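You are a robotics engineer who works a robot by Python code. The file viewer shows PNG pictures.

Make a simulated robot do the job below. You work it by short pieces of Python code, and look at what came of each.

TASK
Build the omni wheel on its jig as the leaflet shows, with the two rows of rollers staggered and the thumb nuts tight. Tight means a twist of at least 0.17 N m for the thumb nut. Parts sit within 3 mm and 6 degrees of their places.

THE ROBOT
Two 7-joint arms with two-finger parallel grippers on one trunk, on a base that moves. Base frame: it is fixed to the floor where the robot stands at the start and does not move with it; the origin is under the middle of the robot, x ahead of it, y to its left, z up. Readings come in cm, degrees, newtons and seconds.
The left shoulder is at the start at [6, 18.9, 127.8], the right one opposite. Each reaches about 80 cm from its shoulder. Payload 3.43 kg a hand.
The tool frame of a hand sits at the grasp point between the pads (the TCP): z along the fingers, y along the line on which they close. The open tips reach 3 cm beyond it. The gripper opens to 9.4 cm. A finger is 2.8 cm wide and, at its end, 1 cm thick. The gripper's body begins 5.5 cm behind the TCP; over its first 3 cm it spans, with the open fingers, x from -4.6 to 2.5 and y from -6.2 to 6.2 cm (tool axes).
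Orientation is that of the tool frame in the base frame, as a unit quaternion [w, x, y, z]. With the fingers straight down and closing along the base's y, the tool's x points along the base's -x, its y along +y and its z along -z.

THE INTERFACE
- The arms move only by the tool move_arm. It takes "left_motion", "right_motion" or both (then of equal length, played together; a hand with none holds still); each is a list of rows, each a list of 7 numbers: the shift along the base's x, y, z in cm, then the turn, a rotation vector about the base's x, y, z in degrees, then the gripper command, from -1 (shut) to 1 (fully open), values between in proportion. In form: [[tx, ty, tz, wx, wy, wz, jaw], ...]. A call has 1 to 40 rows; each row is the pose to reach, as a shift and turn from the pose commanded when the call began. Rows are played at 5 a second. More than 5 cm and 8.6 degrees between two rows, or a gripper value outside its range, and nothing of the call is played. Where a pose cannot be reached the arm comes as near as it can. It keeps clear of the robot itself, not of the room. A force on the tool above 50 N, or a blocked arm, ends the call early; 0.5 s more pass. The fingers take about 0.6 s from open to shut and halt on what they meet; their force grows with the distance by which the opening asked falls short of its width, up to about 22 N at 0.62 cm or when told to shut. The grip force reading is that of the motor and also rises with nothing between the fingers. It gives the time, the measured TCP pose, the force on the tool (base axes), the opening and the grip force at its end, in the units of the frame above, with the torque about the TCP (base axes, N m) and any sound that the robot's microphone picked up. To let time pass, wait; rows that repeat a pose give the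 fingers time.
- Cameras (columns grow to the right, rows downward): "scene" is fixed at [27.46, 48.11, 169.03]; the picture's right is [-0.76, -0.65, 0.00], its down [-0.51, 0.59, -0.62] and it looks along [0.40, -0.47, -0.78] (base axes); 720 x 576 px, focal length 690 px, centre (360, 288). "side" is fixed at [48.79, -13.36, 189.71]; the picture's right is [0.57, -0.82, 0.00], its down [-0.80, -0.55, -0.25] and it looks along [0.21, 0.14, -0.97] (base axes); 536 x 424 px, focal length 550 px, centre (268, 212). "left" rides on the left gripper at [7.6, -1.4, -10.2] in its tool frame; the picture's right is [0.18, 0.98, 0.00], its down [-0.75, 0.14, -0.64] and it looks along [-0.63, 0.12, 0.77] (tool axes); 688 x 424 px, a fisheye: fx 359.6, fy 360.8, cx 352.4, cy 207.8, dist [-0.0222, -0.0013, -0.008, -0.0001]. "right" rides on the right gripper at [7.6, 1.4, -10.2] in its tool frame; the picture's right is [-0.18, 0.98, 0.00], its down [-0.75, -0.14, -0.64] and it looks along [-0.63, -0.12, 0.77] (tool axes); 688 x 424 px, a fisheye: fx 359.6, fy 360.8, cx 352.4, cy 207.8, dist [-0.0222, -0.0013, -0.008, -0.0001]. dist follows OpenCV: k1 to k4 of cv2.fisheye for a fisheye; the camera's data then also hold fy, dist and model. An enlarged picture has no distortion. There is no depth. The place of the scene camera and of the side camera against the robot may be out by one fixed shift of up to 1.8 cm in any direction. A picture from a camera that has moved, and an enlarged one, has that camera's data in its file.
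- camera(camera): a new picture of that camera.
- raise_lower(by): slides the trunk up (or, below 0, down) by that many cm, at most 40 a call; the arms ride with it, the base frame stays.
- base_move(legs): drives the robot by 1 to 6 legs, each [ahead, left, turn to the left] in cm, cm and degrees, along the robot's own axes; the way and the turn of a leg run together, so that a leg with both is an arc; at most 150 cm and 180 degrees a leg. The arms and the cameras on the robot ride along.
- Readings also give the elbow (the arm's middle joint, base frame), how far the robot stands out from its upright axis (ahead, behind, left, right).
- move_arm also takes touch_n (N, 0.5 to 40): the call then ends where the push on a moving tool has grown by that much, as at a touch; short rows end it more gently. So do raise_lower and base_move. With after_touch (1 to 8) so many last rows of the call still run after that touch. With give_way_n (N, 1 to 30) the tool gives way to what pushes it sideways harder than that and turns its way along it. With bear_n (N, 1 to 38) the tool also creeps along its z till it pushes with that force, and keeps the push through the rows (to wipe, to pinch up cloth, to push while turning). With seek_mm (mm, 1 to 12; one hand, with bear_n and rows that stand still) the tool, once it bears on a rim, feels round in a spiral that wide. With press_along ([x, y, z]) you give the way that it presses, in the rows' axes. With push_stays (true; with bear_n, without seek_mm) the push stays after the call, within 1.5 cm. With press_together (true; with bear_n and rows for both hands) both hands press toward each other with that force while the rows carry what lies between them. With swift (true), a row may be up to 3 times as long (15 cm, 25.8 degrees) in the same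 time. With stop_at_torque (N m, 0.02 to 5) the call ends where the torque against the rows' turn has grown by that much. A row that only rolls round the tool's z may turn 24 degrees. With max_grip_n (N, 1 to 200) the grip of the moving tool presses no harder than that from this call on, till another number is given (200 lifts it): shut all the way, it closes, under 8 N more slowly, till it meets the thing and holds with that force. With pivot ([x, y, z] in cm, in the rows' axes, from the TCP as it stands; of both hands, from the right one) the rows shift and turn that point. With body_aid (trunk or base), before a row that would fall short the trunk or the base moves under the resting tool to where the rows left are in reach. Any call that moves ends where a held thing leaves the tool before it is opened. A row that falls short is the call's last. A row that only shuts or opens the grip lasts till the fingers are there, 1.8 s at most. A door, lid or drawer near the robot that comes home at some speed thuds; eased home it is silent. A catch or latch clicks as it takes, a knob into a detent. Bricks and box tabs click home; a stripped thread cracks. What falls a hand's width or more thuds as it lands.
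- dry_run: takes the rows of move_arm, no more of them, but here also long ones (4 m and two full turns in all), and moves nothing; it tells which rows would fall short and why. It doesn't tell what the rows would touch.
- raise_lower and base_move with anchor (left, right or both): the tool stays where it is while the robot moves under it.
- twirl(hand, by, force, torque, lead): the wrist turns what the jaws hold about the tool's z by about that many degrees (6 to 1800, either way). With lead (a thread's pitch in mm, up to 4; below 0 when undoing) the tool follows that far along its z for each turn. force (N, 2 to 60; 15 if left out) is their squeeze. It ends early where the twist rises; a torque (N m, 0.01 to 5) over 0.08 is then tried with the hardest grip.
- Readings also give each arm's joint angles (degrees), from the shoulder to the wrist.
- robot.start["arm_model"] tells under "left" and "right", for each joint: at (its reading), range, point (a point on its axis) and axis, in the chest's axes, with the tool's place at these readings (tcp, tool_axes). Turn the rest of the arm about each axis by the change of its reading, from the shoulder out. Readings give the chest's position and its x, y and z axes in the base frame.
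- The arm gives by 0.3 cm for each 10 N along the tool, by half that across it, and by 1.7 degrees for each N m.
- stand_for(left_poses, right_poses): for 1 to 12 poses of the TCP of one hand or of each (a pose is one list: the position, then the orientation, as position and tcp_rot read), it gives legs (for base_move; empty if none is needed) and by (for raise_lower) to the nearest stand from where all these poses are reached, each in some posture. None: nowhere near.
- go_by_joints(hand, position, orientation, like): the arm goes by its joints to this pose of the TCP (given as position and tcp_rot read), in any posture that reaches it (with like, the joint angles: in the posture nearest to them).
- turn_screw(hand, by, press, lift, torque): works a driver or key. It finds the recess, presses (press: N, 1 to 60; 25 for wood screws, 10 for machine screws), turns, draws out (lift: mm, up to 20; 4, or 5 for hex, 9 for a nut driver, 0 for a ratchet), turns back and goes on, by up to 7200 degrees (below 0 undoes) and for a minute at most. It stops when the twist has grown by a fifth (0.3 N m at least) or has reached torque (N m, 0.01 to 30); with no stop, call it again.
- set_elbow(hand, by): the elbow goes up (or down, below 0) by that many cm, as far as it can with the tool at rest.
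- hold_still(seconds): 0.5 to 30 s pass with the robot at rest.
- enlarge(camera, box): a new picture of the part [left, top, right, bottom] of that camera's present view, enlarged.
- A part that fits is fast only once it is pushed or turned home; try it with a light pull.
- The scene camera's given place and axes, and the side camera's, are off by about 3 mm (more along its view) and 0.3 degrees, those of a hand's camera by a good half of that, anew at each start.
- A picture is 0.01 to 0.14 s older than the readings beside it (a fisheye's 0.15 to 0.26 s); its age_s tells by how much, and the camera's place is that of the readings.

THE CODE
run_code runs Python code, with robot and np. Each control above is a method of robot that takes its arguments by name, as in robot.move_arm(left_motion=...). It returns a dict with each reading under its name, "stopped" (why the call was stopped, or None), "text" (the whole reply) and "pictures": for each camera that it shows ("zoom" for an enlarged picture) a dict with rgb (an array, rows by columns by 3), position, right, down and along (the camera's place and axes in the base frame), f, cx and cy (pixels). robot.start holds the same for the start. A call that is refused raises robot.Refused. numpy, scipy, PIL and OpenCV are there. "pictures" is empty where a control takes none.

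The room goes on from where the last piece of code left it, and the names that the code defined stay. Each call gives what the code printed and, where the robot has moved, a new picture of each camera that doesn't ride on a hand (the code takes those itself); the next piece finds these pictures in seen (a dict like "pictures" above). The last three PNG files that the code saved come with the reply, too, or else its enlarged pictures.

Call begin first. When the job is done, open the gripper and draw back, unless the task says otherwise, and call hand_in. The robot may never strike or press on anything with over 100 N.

Request:
begin()

```text
The code runs in /workdir/runs/start0.
time: 0.0
left_position: [33.61, 24.18, 114.85]
left_tcp_rot: [-0.001, -0.001, 1.0, 0.0]
left_contact_force: [0.2, 0.0, 0.6]
left_moment: [0.01, -0.03, -0.02]
left_finger_gap: 9.4
left_grasp_force: 0.1
left_joint angles: [10.9, 4.4, 19.9, 124.3, 0.0, 31.4, -10.9]
left_elbow: [16.44, 20.8, 156.38]
right_position: [34.79, -4.79, 116.87]
right_tcp_rot: [-0.001, 0.0, 1.0, 0.0]
right_contact_force: [0.0, -0.3, 0.2]
right_moment: [0.03, -0.01, 0.03]
right_finger_gap: 9.38
right_grasp_force: 0.0
right_joint angles: [-26.1, 9.9, 14.0, 117.9, 0.0, 38.3, 26.1]
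right_elbow: [16.99, -13.48, 156.74]
trunk travel left (down, up): [-85.0, 14.0]
robot x, y, heading: [0.21, 0.05, 0.1]
stands out: [40.0, 23.0, 30.4, 27.6]
chest position: [0.17, 0.06, 127.73]
chest axes: [[1.0, 0.0, -0.001], [0.0, 1.0, -0.0005], [0.001, 0.0005, 1.0]]
at 0 s; pictures: scene, side
```

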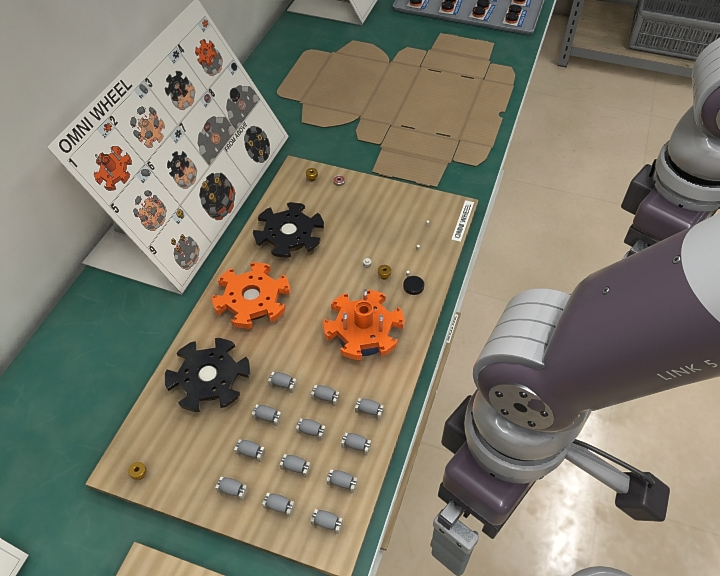

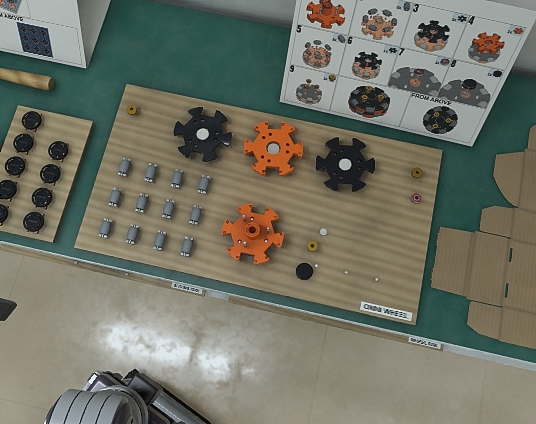

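```python
from PIL import Image
import json
print(robot.start.keys())
print(robot.start['text'] if 'text' in robot.start else '')
print(robot.start['arm_model'])
def save(p,name):
    Image.fromarray(p['rgb']).save(name)
r=robot.enlarge(camera='scene',box=[40,0,300,300]); save(r['pictures']['zoom'],'a.png'); print(r['pictures']['zoom']['rgb'].shape)
r=robot.enlarge(camera='side',box=[270,0,536,150]); save(r['pictures']['zoom'],'b.png')
r=robot.enlarge(camera='scene',box=[290,220,450,380]); save(r['pictures']['zoom'],'c.png')
print(r['text'])
```

```text
dict_keys(['stopped', 'text', 'time', 'left_position', 'left_tcp_rot', 'left_contact_force', 'left_moment', 'left_finger_gap', 'left_grasp_force', 'left_joint angles', 'left_elbow', 'right_position', 'right_tcp_rot', 'right_contact_force', 'right_moment', 'right_finger_gap', 'right_grasp_force', 'right_joint angles', 'right_elbow', 'trunk travel left (down, up)', 'robot x, y, heading', 'stands out', 'chest position', 'chest axes', 'pictures', 'arm_model'])
time: 0.0
left_position: [33.61, 24.18, 114.85]
left_tcp_rot: [-0.001, -0.001, 1.0, 0.0]
left_contact_force: [0.2, 0.0, 0.6]
left_moment: [0.01, -0.03, -0.02]
left_finger_gap: 9.4
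left_grasp_force: 0.1
left_joint angles: [10.9, 4.4, 19.9, 124.3, 0.0, 31.4, -10.9]
left_elbow: [16.44, 20.8, 156.38]
right_position: [34.79, -4.79, 116.87]
right_tcp_rot: [-0.001, 0.0, 1.0, 0.0]
right_contact_force: [0.0, -0.3, 0.2]
right_moment: [0.03, -0.01, 0.03]
right_finger_gap: 9.38
right_grasp_force: 0.0
right_joint angles: [-26.1, 9.9, 14.0, 117.9, 0.0, 38.3, 26.1]
right_elbow: [16.99, -13.48, 156.74]
trunk travel left (down, up): [-85.0, 14.0]
robot x, y, heading: [0.21, 0.05, 0.1]
stands out: [40.0, 23.0, 30.4, 27.6]
chest position: [0.17, 0.06, 127.73]
chest axes: [[1.0, 0.0, -0.001], [0.0, 1.0, -0.0005], [0.001, 0.0005, 1.0]]
{'left': {'at': [10.86, 4.44, 19.88, 124.26, -0.01, 31.42, -10.85], 'range': [[-129.0, 129.0], [-18.0, 155.0], [-26.0, 95.0], [2.0, 147.0], [-164.0, 164.0], [-115.0, 55.0], [-172.0, 172.0]], 'point': [[5.88, 18.82, -9.94], [5.87, 18.82, 0.06], [7.07, 19.04, 15.89], [16.58, 20.86, 28.93], [23.92, 22.27, 23.36], [33.35, 24.09, 7.68], [33.36, 24.09, 0.68]], 'axis': [[-0.001, -0.0005, 1.0], [-0.1884, 0.9821, 0.0003], [-0.1884, 0.9821, 0.0003], [-0.1884, 0.9821, 0.0003], [-0.5128, -0.0986, 0.8528], [-0.1883, 0.9821, 0.0004], [-0.0009, -0.0005, 1.0]], 'slides': [False, False, False, False, False, False, False], 'tcp': [33.37, 24.1, -12.82], 'tool_axes': [[-1.0, 0.0, -0.0009], [0.0, 1.0, 0.0005], [0.0009, 0.0005, -1.0]]}, 'right': {'at': [-26.1, 9.92, 13.96, 117.86, 0.0, 38.28, 26.09], 'range': [[-129.0, 129.0], [-18.0, 155.0], [-26.0, 95.0], [2.0, 147.0], [-164.0, 164.0], [-115.0, 55.0], [-172.0, 172.0]], 'point': [[5.88, -18.94, -9.96], [5.87, -18.95, 0.04], [8.31, -17.75, 15.68], [16.92, -13.54, 28.8], [24.18, -9.98, 24.16], [34.43, -4.96, 9.74], [34.43, -4.96, 2.74]], 'axis': [[0.001, 0.0005, -1.0], [-0.4399, 0.898, 0.0], [-0.4399, 0.898,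 0.0], [-0.4399, 0.898, 0.0], [0.557, 0.2729, -0.7844], [-0.4399, 0.898, 0.0], [0.0009, 0.0005, -1.0]], 'slides': [False, False, False, False, False, False, False], 'tcp': [34.45, -4.95, -10.76], 'tool_axes': [[-1.0, -0.0001, -0.0009], [-0.0001, 1.0, 0.0005], [0.0009, 0.0005, -1.0]]}}
(576, 720, 3)
3.60 times; it has an f, cx and cy of its own
at 0 s; pictures: a.png, b.png, c.png
```

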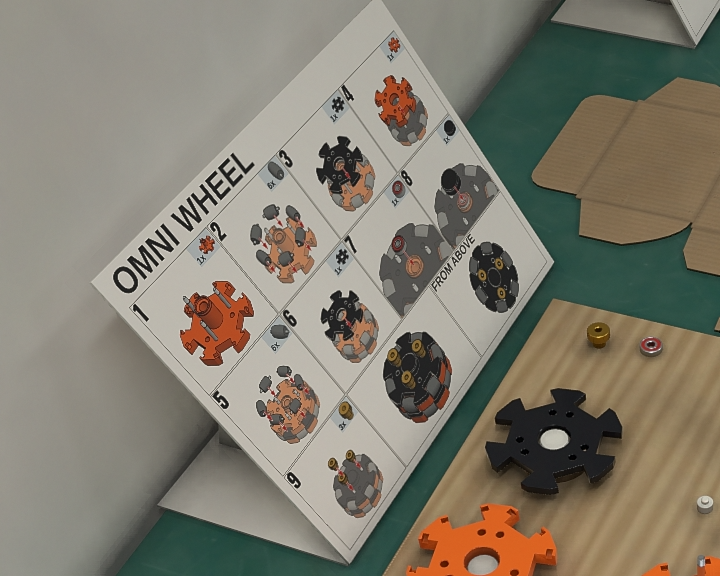

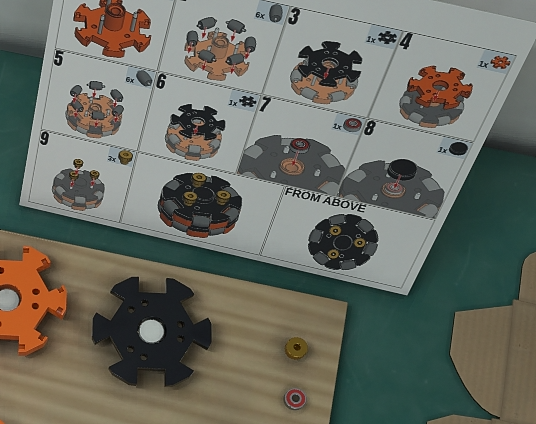

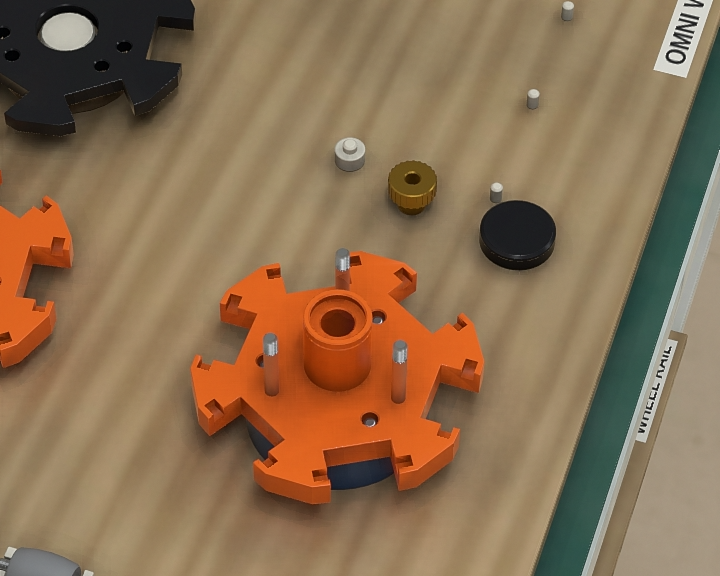

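```python
def zoom(cam,box,name=None):
    r=robot.enlarge(camera=cam,box=[int(b) for b in box]); p=r['pictures']['zoom']
    if name: save(p,name)
    return p
z1=zoom('side',[285,0,405,90],'a.png')
z2=zoom('side',[385,0,505,100],'b.png')
z3=zoom('side',[330,60,480,150],'c.png')
print({k:v for k,v in z1.items() if k!='rgb'})
```

```text
{'position': array([ 48.79, -13.36, 189.71]), 'right': array([ 0.5654, -0.8248,  0.    ]), 'down': array([-0.7978, -0.5468, -0.254 ]), 'along': array([ 0.2095,  0.1436, -0.9672]), 'f': 2457.5, 'cx': -75.9, 'cy': 946.9, 'age_s': 0.056}
at 0 s; pictures: a.png, b.png, c.png
```

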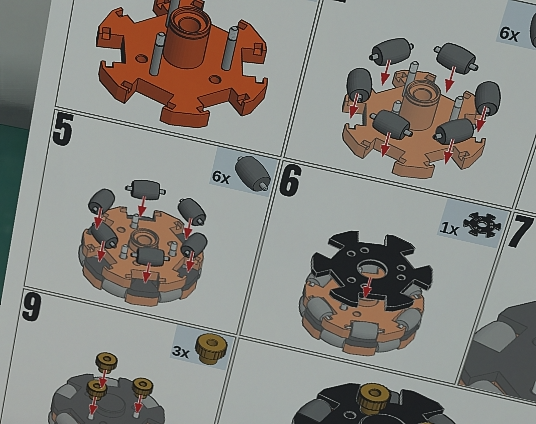

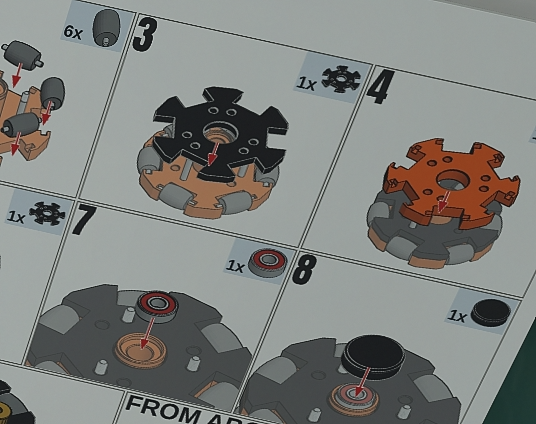

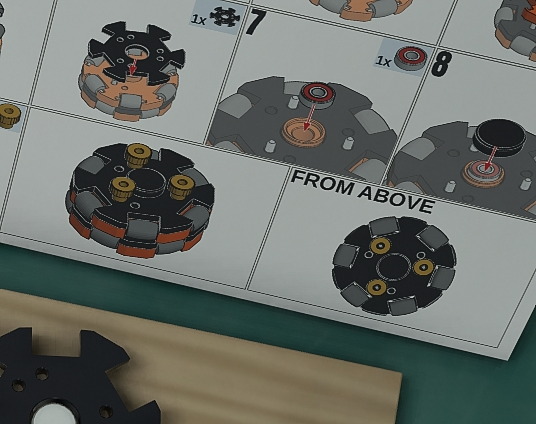

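```python
z1=zoom('scene',[140,160,380,430],'a.png')
z2=zoom('scene',[200,360,400,550],'b.png')
z3=zoom('side',[160,90,440,300],'c.png')
```

```text
at 0 s; pictures: a.png, b.png, c.png
```

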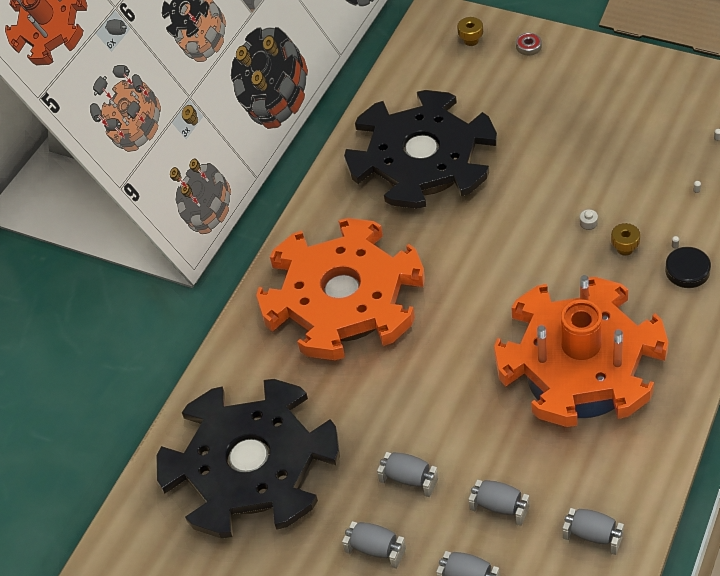

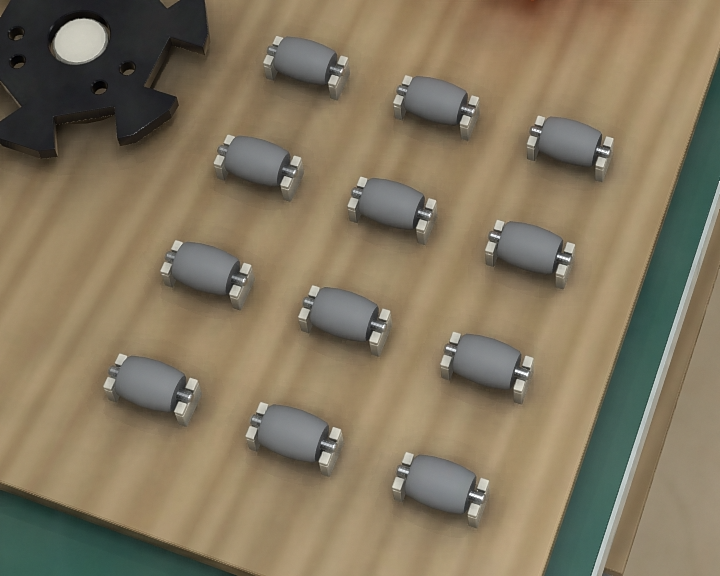

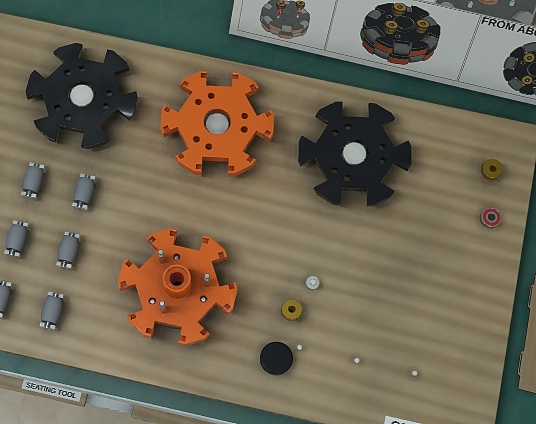

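```python
import cv2
from scipy.spatial.transform import Rotation as Rot
def ray(p,u,v):
    if p.get('model') is not None and p.get('dist') is not None:
        K=np.array([[p['f'],0,p['cx']],[0,p['fy'],p['cy']],[0,0,1.]])
        x,y=cv2.fisheye.undistortPoints(np.array([[[u,v]]],float),K,np.array(p['dist'],float))[0,0]
    else:
        x=(u-p['cx'])/p['f']; y=(v-p['cy'])/p.get('fy',p['f'])
    d=np.array(p['along'])+x*np.array(p['right'])+y*np.array(p['down'])
    return np.array(p['position'],float),d/np.linalg.norm(d)
def tri(rays):
    A=np.zeros((3,3));b=np.zeros(3)
    for o,d in rays:
        M=np.eye(3)-np.outer(d,d);A+=M;b+=M@o
    X=np.linalg.solve(A,b)
    return X,[float(np.linalg.norm(np.cross(X-o,d))) for o,d in rays]
def onz(p,u,v,z):
    o,d=ray(p,u,v);return o+d*(z-o[2])/d[2]
def proj(p,X):
    X=np.atleast_2d(np.array(X,float))-np.array(p['position'])
    c=np.stack([X@np.array(p['right']),X@np.array(p['down']),X@np.array(p['along'])],1)
    if p.get('model') is not None and p.get('dist') is not None:
        K=np.array([[p['f'],0,p['cx']],[0,p['fy'],p['cy']],[0,0,1.]])
        return cv2.fisheye.distortPoints((c[:,:2]/c[:,2:])[None],K,np.array(p['dist'],float))[0]
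    return np.stack([p['cx']+p['f']*c[:,0]/c[:,2],p['cy']+p.get('fy',p['f'])*c[:,1]/c[:,2]],1)
np.set_printoptions(precision=3,suppress=True,linewidth=150)
S=robot.start['pictures']['scene'];D=robot.start['pictures']['side']
pts={'hubtop':((364,308),(252,229)),'blackL':((208,373),(203,134)),'orange':((251,293),(274,148)),'blackR':((289,229),(345,164)),
'nutL':((137,469),(132,110)),'nutR':((311,173),(417,172)),'bear':((339,180),(416,198)),'nutM':((384,270),(313,245)),'cap':((414,284),(304,271)),
'r11':((281,380),(204,184)),'r41':((231,487),(124,167)),'r43':((326,519),(106,228)),'r13':((369,407),(188,246)),'c1':((86,485),(126,85)),'c2':((478,199),(415,323)),'c3':((288,156),(442,149))}
for k,(a,b) in pts.items():
    print(k,*tri([ray(S,*a),ray(D,*b)]))
```

```text
hubtop [66.173  2.222 88.704] [0.06701879104878578, 0.06701879104881481]
blackL [77.882 22.865 83.83 ] [0.0068719490825358805, 0.006871949082552791]
orange [83.479  8.929 84.283] [0.005859564601139336, 0.005859564601144676]
blackR [88.816 -4.894 83.988] [0.049786483968059465, 0.04978648396806784]
nutL [74.034 38.561 83.414] [0.11018006144132282, 0.11018006144131069]
nutR [ 95.869 -17.844  83.495] [0.010970080756535095, 0.010970080756537439]
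bear [ 91.407 -20.527  82.562] [0.026846937473380985, 0.02684693747335922]
nutM [71.205 -8.7   83.478] [0.06811570659918628, 0.0681157065991841]
cap [ 66.048 -10.047  82.767] [0.053603204555509064, 0.05360320455549822]
r11 [69.451 16.557 83.033] [0.05914230824426892, 0.05914230824424763]
r41 [63.093 32.183 83.099] [0.02472356196674015, 0.024723561966750504]
r43 [50.986 27.233 82.977] [0.027063045149896187, 0.02706304514990277]
r13 [57.216 11.596 82.839] [0.05761745386416766, 0.057617453864172836]
c1 [78.355 44.142 81.589] [0.0935852455482758, 0.09358524554830405]
c2 [ 69.662 -33.147  82.326] [0.18392605499363326, 0.18392605499364534]
c3 [103.806 -19.677  81.911] [0.0995366864015432, 0.09953668640156671]
at 0 s; pictures: none, as the robot has not moved
```

```python
def brief(r,hands=('left','right')):
    print('t',r['time'],'stopped',r['stopped'])
    for h in hands:
        print(h,'pos',r[h+'_position'],'q',r[h+'_tcp_rot'],'F',r[h+'_contact_force'],'M',r[h+'_moment'],'gap',r[h+'_finger_gap'],'gf',r[h+'_grasp_force'],'J',r[h+'_joint angles'])
r=robot.base_move(legs=[[0,0,21.6],[0,-22,0],[16,0,0]])
print(r['text'])
```

```text
time: 4.5
left_position: [45.03, 20.18, 114.79]
left_tcp_rot: [-0.001, -0.186, 0.982, 0.0]
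left_contact_force: [-0.2, -0.2, 0.1]
left_moment: [0.02, 0.0, 0.0]
left_finger_gap: 9.4
left_grasp_force: 0.0
left_joint angles: [10.9, 4.4, 19.9, 124.3, 0.0, 31.5, -10.9]
left_elbow: [30.35, 11.34, 156.7]
right_position: [56.71, -6.41, 116.8]
right_tcp_rot: [-0.001, -0.188, 0.982, -0.001]
right_contact_force: [-0.7, 0.0, 0.7]
right_moment: [0.01, -0.05, 0.02]
right_finger_gap: 9.38
right_grasp_force: 0.0
right_joint angles: [-26.1, 9.9, 14.0, 117.9, 0.0, 38.3, 26.1]
right_elbow: [43.5, -20.68, 156.54]
trunk travel left (down, up): [-85.0, 14.0]
robot x, y, heading: [22.96, -14.72, 21.8]
stands out: [40.1, 26.4, 30.4, 27.6]
chest position: [22.84, -14.53, 127.74]
chest axes: [[0.93, 0.3675, -0.0015], [-0.3675, 0.93, -0.0005], [0.0012, 0.001, 1.0]]
at 4 s; pictures: scene, side
```

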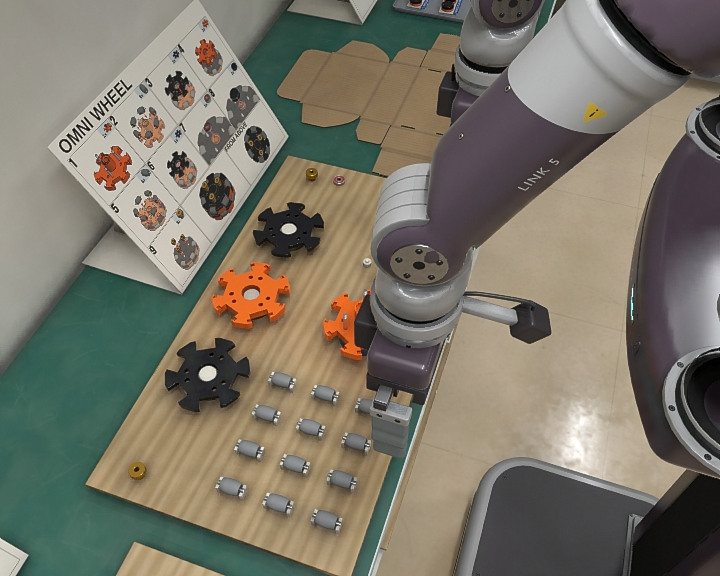

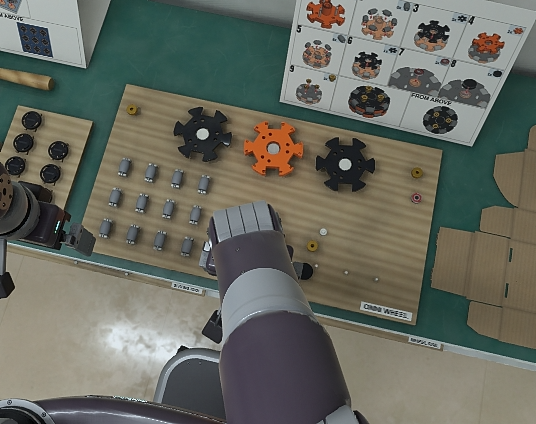

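```python
last=r
def cam(h,name=None):
    global last
    r=robot.camera(camera=h); p=r['pictures'][h]
    if name: save(p,name)
    return p
pl=cam('left','a.png');pr=cam('right','b.png')
print({k:v for k,v in pl.items() if k!='rgb'})
r=robot.camera(camera='right');print(r['text'], r.keys())
```

```text
{'position': array([ 38.38,  16.06, 125.02]), 'right': array([-0.532,  0.847, -0.001]), 'down': array([0.65 , 0.409, 0.64 ]), 'along': array([ 0.542,  0.34 , -0.768]), 'f': 359.6, 'cx': 352.4, 'cy': 207.8, 'fy': 360.8, 'dist': array([-0.022, -0.001, -0.008, -0.   ]), 'model': 'fisheye', 'age_s': 0.228}
taken dict_keys(['stopped', 'text', 'taken', 'pictures'])
at 4 s; pictures: a.png, b.png
```

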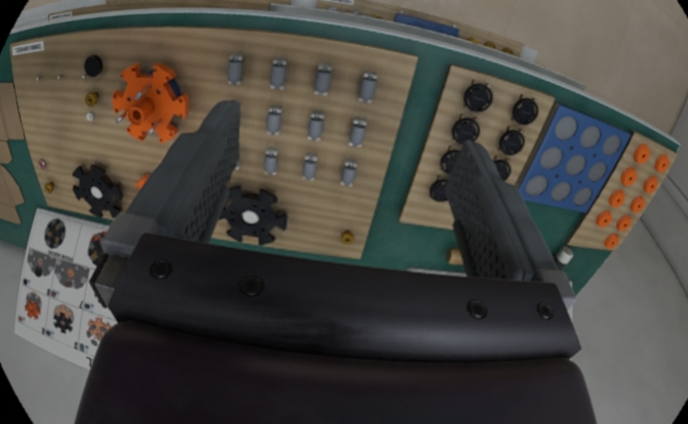

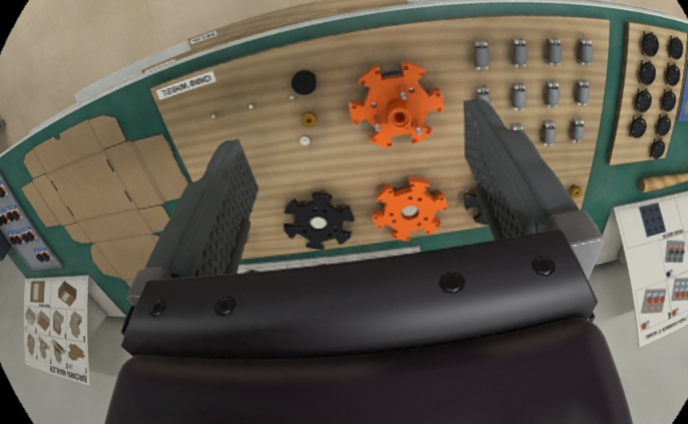

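```python
TH=np.radians(21.7)
RW=np.array([[np.cos(TH),-np.sin(TH),0],[np.sin(TH),np.cos(TH),0],[0,0,1]])
def W(p): return np.array(p,float)@RW      # base->work
def B(p): return np.array(p,float)@RW.T    # work->base
R0=np.diag([-1.,1,-1])
def Rz(a): return Rot.from_euler('z',a,degrees=True).as_matrix()
def Ry(a): return Rot.from_euler('y',a,degrees=True).as_matrix()
def Rx(a): return Rot.from_euler('x',a,degrees=True).as_matrix()
def Rd(yaw=0,pitch=0): return Rz(yaw)@Ry(pitch)@R0     # in work frame
def q2R(q): return Rot.from_quat([q[1],q[2],q[3],q[0]]).as_matrix()
def R2q(R):
    q=Rot.from_matrix(R).as_quat();return [q[3],q[0],q[1],q[2]]
def pose7(p,R): return [float(x) for x in list(B(p))+R2q(RW@R)]
for k,(a,b) in pts.items():
    print(k,W(tri([ray(S,*a),ray(D,*b)])[0]))
print(W([22.96,-14.72,0]))
r=robot.stand_for(left_poses=[pose7([62.3,-22.4,88],Rd()),pose7([62.3,-22.4,98],Rd()),pose7([83,8.4,86],Rd()),pose7([81,-7.6,86],Rd()),pose7([57,6,86],Rd())],
  right_poses=[pose7([62.3,-22.4,88],Rd()),pose7([81,-22.6,86],Rd()),pose7([82.5,-52,86],Rd()),pose7([81,-22.6,96],Rd())])
print(r['text'])
z=zoom('scene',[340,330,720,576],'a.png')
s=seen['scene'];d=seen['side']
print(W(tri([ray(s,490,465),ray(d,183,352)])[0]))
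for zz in (20,25,30,35): print(zz,W(onz(s,470,520,zz)),W(onz(s,490,465,zz)),W(onz(d,200,350,zz)))
print(W(onz(s,400,510,80)),W(onz(s,530,100,80)))
```

```text
hubtop [ 62.305 -22.402  88.704]
blackL [80.817 -7.552 83.83 ]
orange [ 80.864 -22.57   84.283]
blackR [ 80.713 -37.387  83.988]
nutL [83.045  8.454 83.414]
nutR [ 82.477 -52.027  83.495]
bear [ 77.34  -52.87   82.562]
nutM [ 62.943 -34.411  83.478]
cap [ 57.652 -33.756  82.767]
r11 [ 70.651 -10.296  83.033]
r41 [70.521  6.574 83.099]
r43 [57.442  6.451 82.977]
r13 [ 57.449 -10.381  82.839]
c1 [89.124 12.042 81.589]
c2 [ 52.469 -56.555  82.326]
c3 [ 89.174 -56.664  81.911]
[ 15.89  -22.166   0.   ]
legs: None
by: None
[ 38.179 -12.991  71.327]
20 [ 38.123 -24.082  20.   ] [ 36.723 -37.983  20.   ] [ 37.739 -10.193  20.   ]
25 [ 38.297 -22.115  25.   ] [ 36.944 -35.55   25.   ] [ 37.817 -10.79   25.   ]
30 [ 38.471 -20.148  30.   ] [ 37.164 -33.116  30.   ] [ 37.896 -11.387  30.   ]
35 [ 38.644 -18.181  35.   ] [ 37.385 -30.683  35.   ] [ 37.974 -11.983  35.   ]
[49.199  1.211 80.   ] [ 48.823 -91.501  80.   ]
at 4 s; pictures: scene, side, a.png
```

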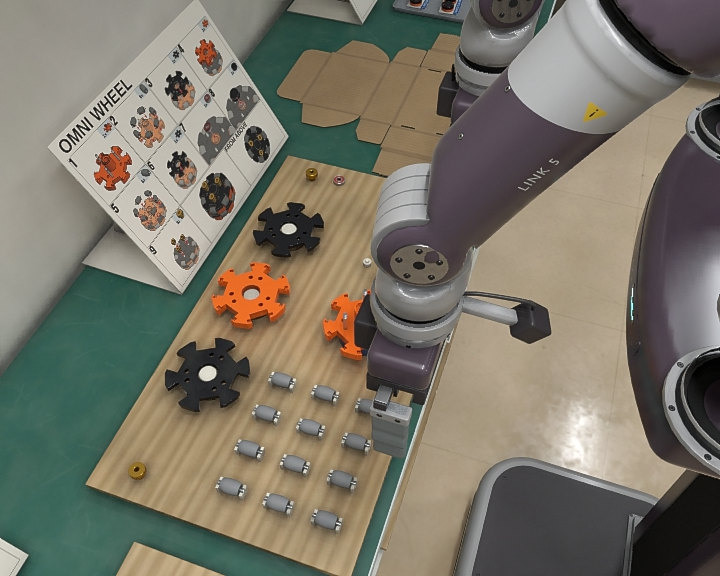

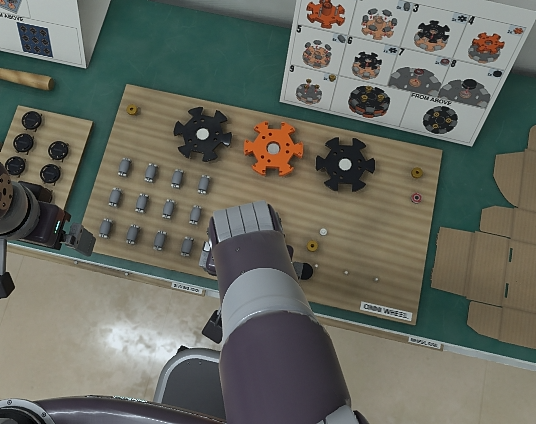

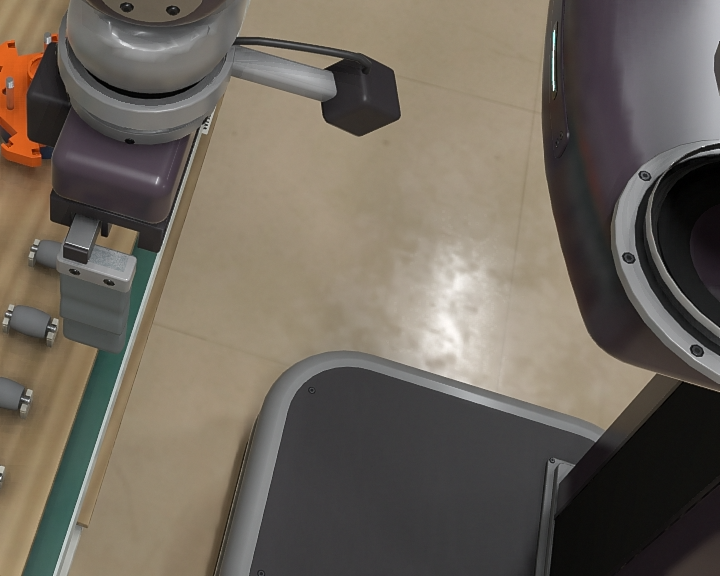

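```python
print('wheel rail label',W(tri([ray(S,452,328),ray(D,424,343)])[0]),tri([ray(S,452,328),ray(D,424,343)])[1])
print(W(tri([ray(pr,203,39),ray(D,424,343)])[0]),tri([ray(pr,203,39),ray(D,424,343)])[1])
print(W(tri([ray(pl,60,16),ray(D,424,343)])[0]),tri([ray(pl,60,16),ray(D,424,343)])[1])
for hand,ps in (('left',[[62.3,-22.4,88],[62.3,-22.4,98],[83,8.4,86],[81,-7.6,86],[81,-7.6,93],[57,6,86]]),('right',[[62.3,-22.4,88],[81,-22.6,86],[81,-22.6,93],[82.5,-52,86],[81,-37,86]])):
    for p in ps:
        r=robot.stand_for(**{hand+'_poses':[pose7(p,Rd())]}); print(hand,p,r['legs'],r['by'])
```

```text
wheel rail label [ 54.952 -76.914  13.72 ] [0.09916818596938921, 0.0991681859693762]
[ 54.464 -75.145  20.45 ] [0.027855945900802287, 0.02785594590079327]
[ 52.03  -65.111  58.179] [0.684371486596529, 0.6843714865965266]
left [62.3, -22.4, 88] [] -10.0
left [62.3, -22.4, 98] [] 0.0
left [83, 8.4, 86] [[7.5, 7.5, 0.0], [0.0, 0.0, -15.0]] -20.0
left [81, -7.6, 86] [[7.5, 0.0, 0.0], [0.0, 0.0, -15.0]] -20.0
left [81, -7.6, 93] [[7.5, 0.0, 0.0], [0.0, 0.0, -15.0]] -10.0
left [57, 6, 86] [] 0.0
right [62.3, -22.4, 88] [] -10.0
right [81, -22.6, 86] [[7.5, 7.5, 0.0], [0.0, 0.0, 15.0]] -20.0
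right [81, -22.6, 93] [[7.5, 15.0, 0.0], [0.0, 0.0, 15.0]] -10.0
right [82.5, -52, 86] [[7.5, -7.5, 0.0], [0.0, 0.0, 15.0]] -20.0
right [81, -37, 86] [[7.5, 0.0, 0.0], [0.0, 0.0, 15.0]] -20.0
at 4 s; pictures: scene, side
```

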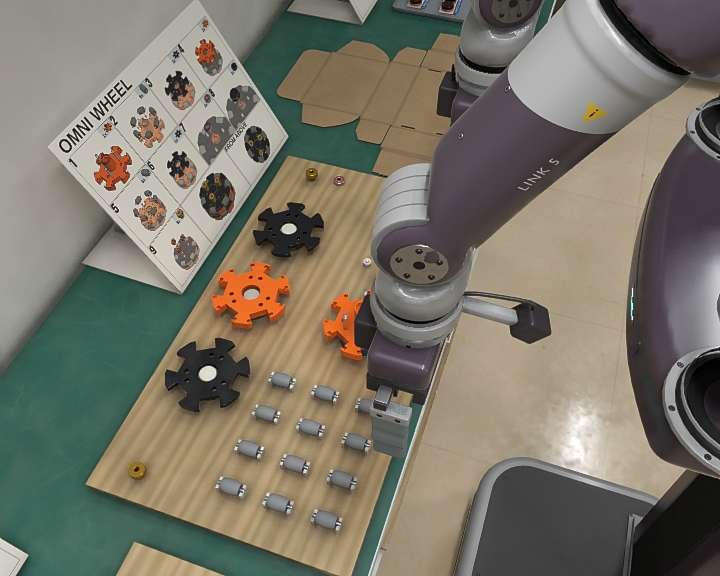

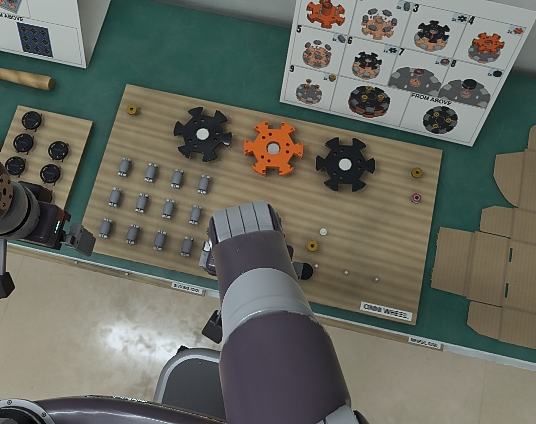

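```python
import time
last=robot.base_move(legs=[[10,0,0]])
print(last['text'])
JAW={'left':1.0,'right':1.0}
def jaw_of(gap): return float(np.clip(gap/9.4*2-1,-1,1))
def P(h): return W(last[h+'_position'])
def RR(h): return RW.T@q2R(last[h+'_tcp_rot'])
def FW(h): return W(last[h+'_contact_force'])
def yawof(h):
    M=RR(h)@R0
    return Rot.from_matrix(M).as_euler('ZYX',degrees=True)
def st(*hs):
    for h in hs or ('left','right'):
        print(h,'t',last['time'],'P',P(h),'ypr',yawof(h),'F',FW(h),'M',W(last[h+'_moment']),'gap',last[h+'_finger_gap'],'gf',last[h+'_grasp_force'],'J',last[h+'_joint angles'],'stop',last['stopped'])
def mkrows(h,p=None,R=None,jaw=None,step=3.0,astep=8.0,n=None,rv=None):
    p0=P(h);Rc=RR(h)
    dp=np.zeros(3) if p is None else np.array(p,float)-p0
    if rv is None:
        rv=np.zeros(3) if R is None else Rot.from_matrix(R@Rc.T).as_rotvec(degrees=True)
    rv=np.array(rv,float)
    j=JAW[h] if jaw is None else jaw
    if n is None: n=int(max(1,np.ceil(np.linalg.norm(dp)/step),np.ceil(np.linalg.norm(rv)/astep)))
    return [[float(x) for x in list(B(dp*k/n))+list(B(rv*k/n))]+[float(j)] for k in range(1,n+1)]
def play(h,rows,**kw):
    global last
    last=robot.move_arm(**{h+'_motion':rows},**kw)
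    JAW[h]=rows[-1][6]
    if last['stopped']: print('STOP',last['stopped'])
    return last
def go(h,p=None,R=None,jaw=None,step=3.0,astep=8.0,hold=0,rv=None,**kw):
    rows=mkrows(h,p,R,jaw,step,astep,rv=rv)
    rows+= [rows[-1]]*hold
    if len(rows)>40: raise Exception('too many rows')
    return play(h,rows,**kw)
def rel(h,d,jaw=None,step=1.0,hold=0,rv=(0,0,0),**kw):
    return go(h,P(h)+np.array(d,float),None,jaw,step,hold=hold,rv=rv,**kw)
def grip(h,jaw,n=3,**kw):
    return play(h,[[0,0,0,0,0,0,float(jaw)]]*n,**kw)
def dry(h,p,R):
    r=robot.dry_run(**{h+'_motion':mkrows(h,p,R,n=1)}); return r['text']
last=robot.raise_lower(by=-12)
st()
print(dry('left',[83,8.4,86],Rd()))
print(dry('right',[81,-22.6,86],Rd()))
print(dry('right',[82.5,-52,86],Rd()))
print(dry('left',[62.3,-22.4,88],Rd()))
```

```text
time: 6.2
left_position: [54.22, 23.78, 114.9]
left_tcp_rot: [-0.001, -0.186, 0.982, 0.0]
left_contact_force: [-0.4, 0.5, 0.5]
left_moment: [0.02, 0.02, 0.02]
left_finger_gap: 9.4
left_grasp_force: 0.0
left_joint angles: [10.9, 4.3, 19.9, 124.4, 0.0, 31.5, -10.9]
left_elbow: [39.89, 14.31, 156.66]
right_position: [66.0, -2.75, 116.85]
right_tcp_rot: [0.0, -0.188, 0.982, -0.001]
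right_contact_force: [-0.2, 0.4, 0.8]
right_moment: [-0.04, -0.02, 0.03]
right_finger_gap: 9.38
right_grasp_force: 0.2
right_joint angles: [-26.2, 9.8, 14.0, 117.9, 0.0, 38.3, 26.2]
right_elbow: [52.99, -17.14, 156.71]
trunk travel left (down, up): [-85.0, 14.0]
robot x, y, heading: [31.92, -11.2, 21.7]
stands out: [40.1, 25.2, 30.4, 27.6]
chest position: [32.09, -10.81, 127.84]
chest axes: [[0.93, 0.3674, -0.0015], [-0.3674, 0.93, -0.0005], [0.0012, 0.001, 1.0]]
left t 8.2 P [ 59.309   2.099 102.73 ] ypr [-0.024  0.134 -0.091] F [-0.648 -0.818  0.2  ] M [-0.046  0.018 -0.01 ] gap 9.4 gf 0.2 J [10.9, 4.5, 19.9, 124.2, 0.0, 31.4, -10.9] stop None
right t 8.2 P [ 60.221 -26.957 104.89 ] ypr [-0.024  0.022 -0.113] F [-0.872 -0.299  0.8  ] M [-0.011  0.026  0.02 ] gap 9.38 gf 0.0 J [-26.1, 9.8, 14.1, 117.7, 0.0, 38.3, 26.1] stop None
every row is in reach
every row is in reach
every row is in reach
left hand would fall short: row 1 (row 1: the arm would meet the other arm; short by 6.8 cm and 0.0 degrees; no clear posture reaches the last pose from here; it does with the base -10.0 cm ahead and 0.0 to the left; it does with the tool turned by [-28.0, -11.0, 0.0] degrees about the base axes; with body_aid the robot looks for a place from which the rows are in reach)
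at 8 s; pictures: scene, side
```

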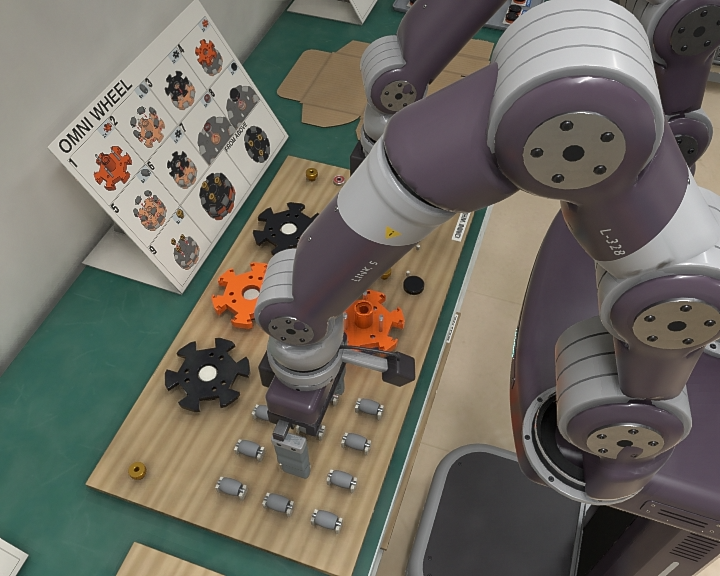

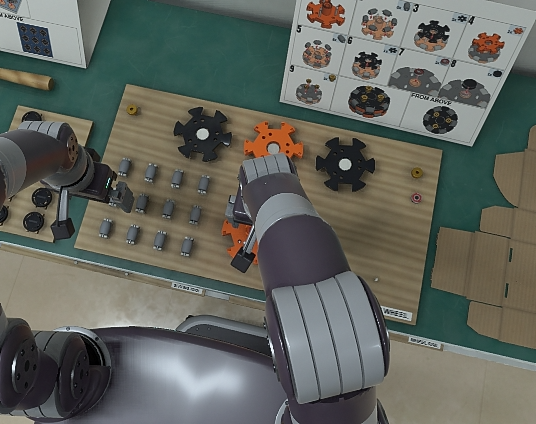

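```python
go('right',[64,-22.4,96],Rd(0),hold=1)
st('right')
p=cam('right','a.png')
def zat(h,X,half=60,name=None,p=None):
    # enlarge around work-frame point X
    if p is None: p=cam(h)
    u,v=proj(p,B(X))[0]
    H,Wd=p['rgb'].shape[:2]
    hw=half;hh=half*H/Wd
    u=np.clip(u,hw,Wd-hw);v=np.clip(v,hh,H-hh)
    return zoom(h,[round(u-hw),round(v-hh),round(u+hw),round(v+hh)],name)
z=zat('right',[62.3,-22.4,85],170,'b.png',p)
print({k:v for k,v in z.items() if k!='rgb'},z['rgb'].shape)
```

```text
right t 9.7 P [ 64.019 -22.441  95.96 ] ypr [-0.024  0.022 -0.113] F [ 0.297  0.205 -0.4  ] M [-0.026  0.043  0.   ] gap 9.38 gf 0.1 J [-29.8, 27.6, 18.2, 105.1, 0.0, 29.2, 29.8] stop None
{'position': array([ 60.3 ,   1.41, 106.14]), 'right': array([-0.191,  0.982, -0.001]), 'down': array([0.753, 0.148, 0.641]), 'along': array([ 0.629,  0.122, -0.768]), 'f': 574.8, 'cx': 357.3, 'cy': 553.1, 'age_s': 0.226} (688, 688, 3)
at 10 s; pictures: scene, side, a.png, b.png
```

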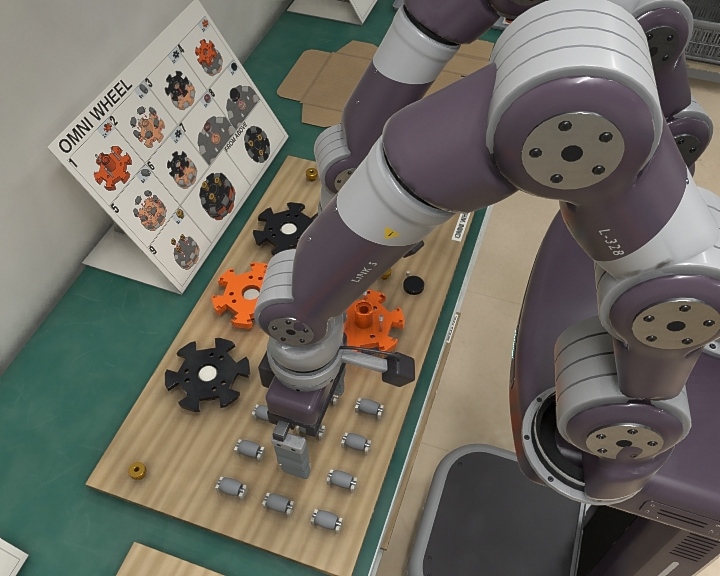

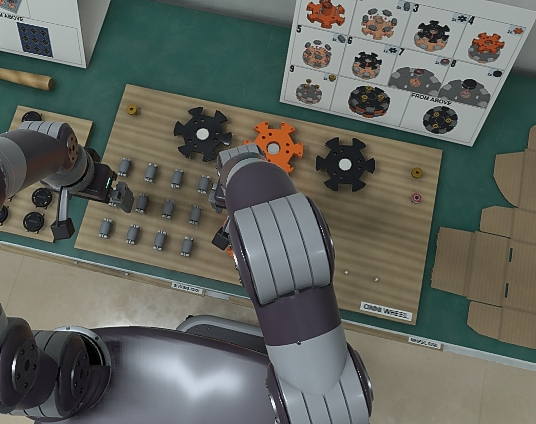

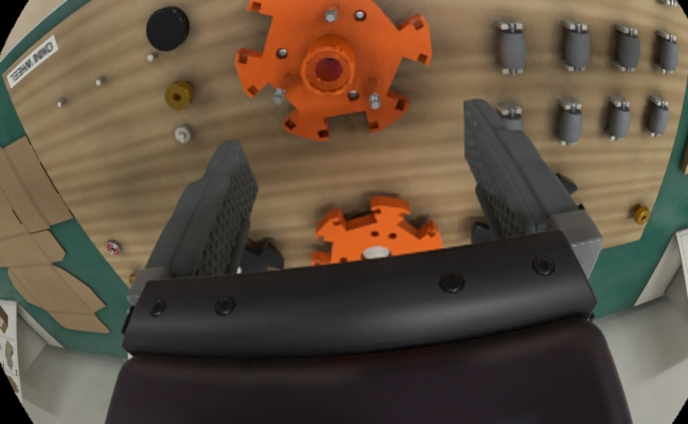

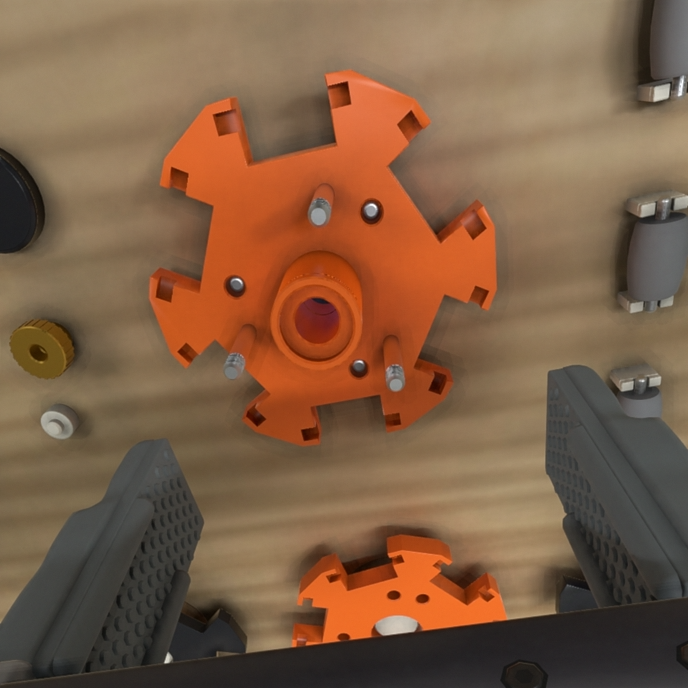

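```python
import pickle
def campose(h):
    # pseudo picture for projecting, from last readings
    R=q2R(last[h+'_tcp_rot']);p=np.array(last[h+'_position'])
    s=1 if h=='right' else -1
    return dict(position=p+R@np.array([7.6,1.4*s,-10.2]),right=R@np.array([-0.18*s,0.98,0]),down=R@np.array([-0.75,-0.14*s,-0.64]),along=R@np.array([-0.63,-0.12*s,0.77]),f=359.6,fy=360.8,cx=352.4,cy=207.8,dist=[-0.0222,-0.0013,-0.008,-0.0001],model='fisheye')
def look(h,X,half=100,name=None):
    u,v=proj(campose(h),B(X))[0]
    box=[max(0,u-half),max(0,v-half),min(688,u+half),min(424,v+half)]
    z=zoom(h,[round(b) for b in box],name)
    z=dict(z);z['hand']=h;z['P']=P(h);z['R']=RR(h)
    return z
HUB=np.array([62.3,-22.4,85])
views=[]
go('left',[62,10,104],Rd(0))
for (pos,yaw) in (([60,-22.4,94],0),([60.5,-24,94],45),([62.3,-24.5,94],90),([64,-24,94],135),([60.5,-21,94],-45),([62.3,-20.3,94],-90),([55,-22.4,94],0),([60,-22.4,100],0)):
    go('right',pos,Rd(yaw),hold=2)
    views.append(look('right',HUB,130))
    st('right');print(views[-1]['f'],views[-1]['rgb'].shape)
def montage(ims,name,cols=2,size=None):
    ims=[i if size is None else cv2.resize(i,(size,int(size*i.shape[0]/i.shape[1])),interpolation=cv2.INTER_AREA) for i in ims]
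    H=max(i.shape[0] for i in ims);Wd=max(i.shape[1] for i in ims)
    rows=(len(ims)+cols-1)//cols
    M=np.zeros((rows*H,cols*Wd,3),np.uint8)
    for k,i in enumerate(ims): M[(k//cols)*H:(k//cols)*H+i.shape[0],(k%cols)*Wd:(k%cols)*Wd+i.shape[1]]=i
    Image.fromarray(M).save(name)
montage([v['rgb'] for v in views[:4]],'a.png');montage([v['rgb'] for v in views[4:]],'b.png')
```

```text
right t 13.2 P [ 60.116 -22.352  94.09 ] ypr [-0.024  0.022 -0.113] F [ 0.594 -0.129  0.3  ] M [-0.017 -0.015  0.   ] gap 9.38 gf 0.1 J [-33.2, 24.8, 22.2, 111.5, 0.0, 21.6, 33.2] stop None
786.9 (688, 688, 3)
right t 14.9 P [ 60.419 -23.915  94.   ] ypr [44.886  0.132  0.635] F [ 0.631 -0.036 -0.9  ] M [-0.024 -0.033 -0.02 ] gap 9.38 gf 0.1 J [-30.1, 23.9, 23.3, 112.0, 1.4, 21.0, -16.3] stop None
789.3 (688, 688, 3)
right t 16.6 P [ 62.274 -24.825  94.05 ] ypr [89.903 -0.129 -0.19 ] F [-0.408 -0.484 -0.3  ] M [-0.006  0.013  0.01 ] gap 9.38 gf 0.0 J [-28.0, 25.0, 23.0, 109.5, 0.1, 22.2, -62.2] stop None
788.1 (688, 688, 3)
right t 18.3 P [ 63.944 -23.929  93.92 ] ypr [135.343   0.023   0.112] F [-0.333 -0.836 -0.3  ] M [-0.013 -0.006 -0.03 ] gap 9.38 gf 0.0 J [-27.9, 27.8, 21.9, 105.0, -0.1, 25.3, -107.6] stop None
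786.9 (688, 688, 3)
right t 20.9 P [ 62.506 -22.7    93.97 ] ypr [-154.775    0.087    0.663] F [ 0.113 -0.798  0.5  ] M [0.026 0.011 0.02 ] gap 9.38 gf 0.0 J [-31.1, 33.8, 11.6, 113.0, -1.9, 21.6, -172.4] stop None
786.9 (688, 688, 3)
right t 22.4 P [ 62.298 -22.359  93.82 ] ypr [-151.538    0.247    1.633] F [-0.557 -0.317 -0.5  ] M [-0.009  0.004  0.   ] gap 9.38 gf 0.0 J [-32.1, 35.4, 9.6, 114.3, -4.6, 20.5, -172.2] stop None
787.3 (688, 688, 3)
right t 23.2 P [ 62.229 -22.45   93.93 ] ypr [-150.514    0.233    1.636] F [-0.146 -1.449  0.3  ] M [0.007 0.019 0.02 ] gap 9.38 gf 0.1 J [-32.2, 35.8, 9.1, 114.7, -4.7, 20.3, -173.0] stop None
786.9 (688, 688, 3)
right t 23.5 P [ 62.255 -22.439  93.9  ] ypr [-150.514    0.233    1.636] F [0.649 0.28  0.5  ] M [ 0.011  0.028 -0.01 ] gap 9.38 gf 0.1 J [-32.2, 35.9, 9.1, 114.7, -4.7, 20.2, -173.0] stop None
786.9 (688, 688, 3)
at 24 s; pictures: scene, side, a.png, b.png
```

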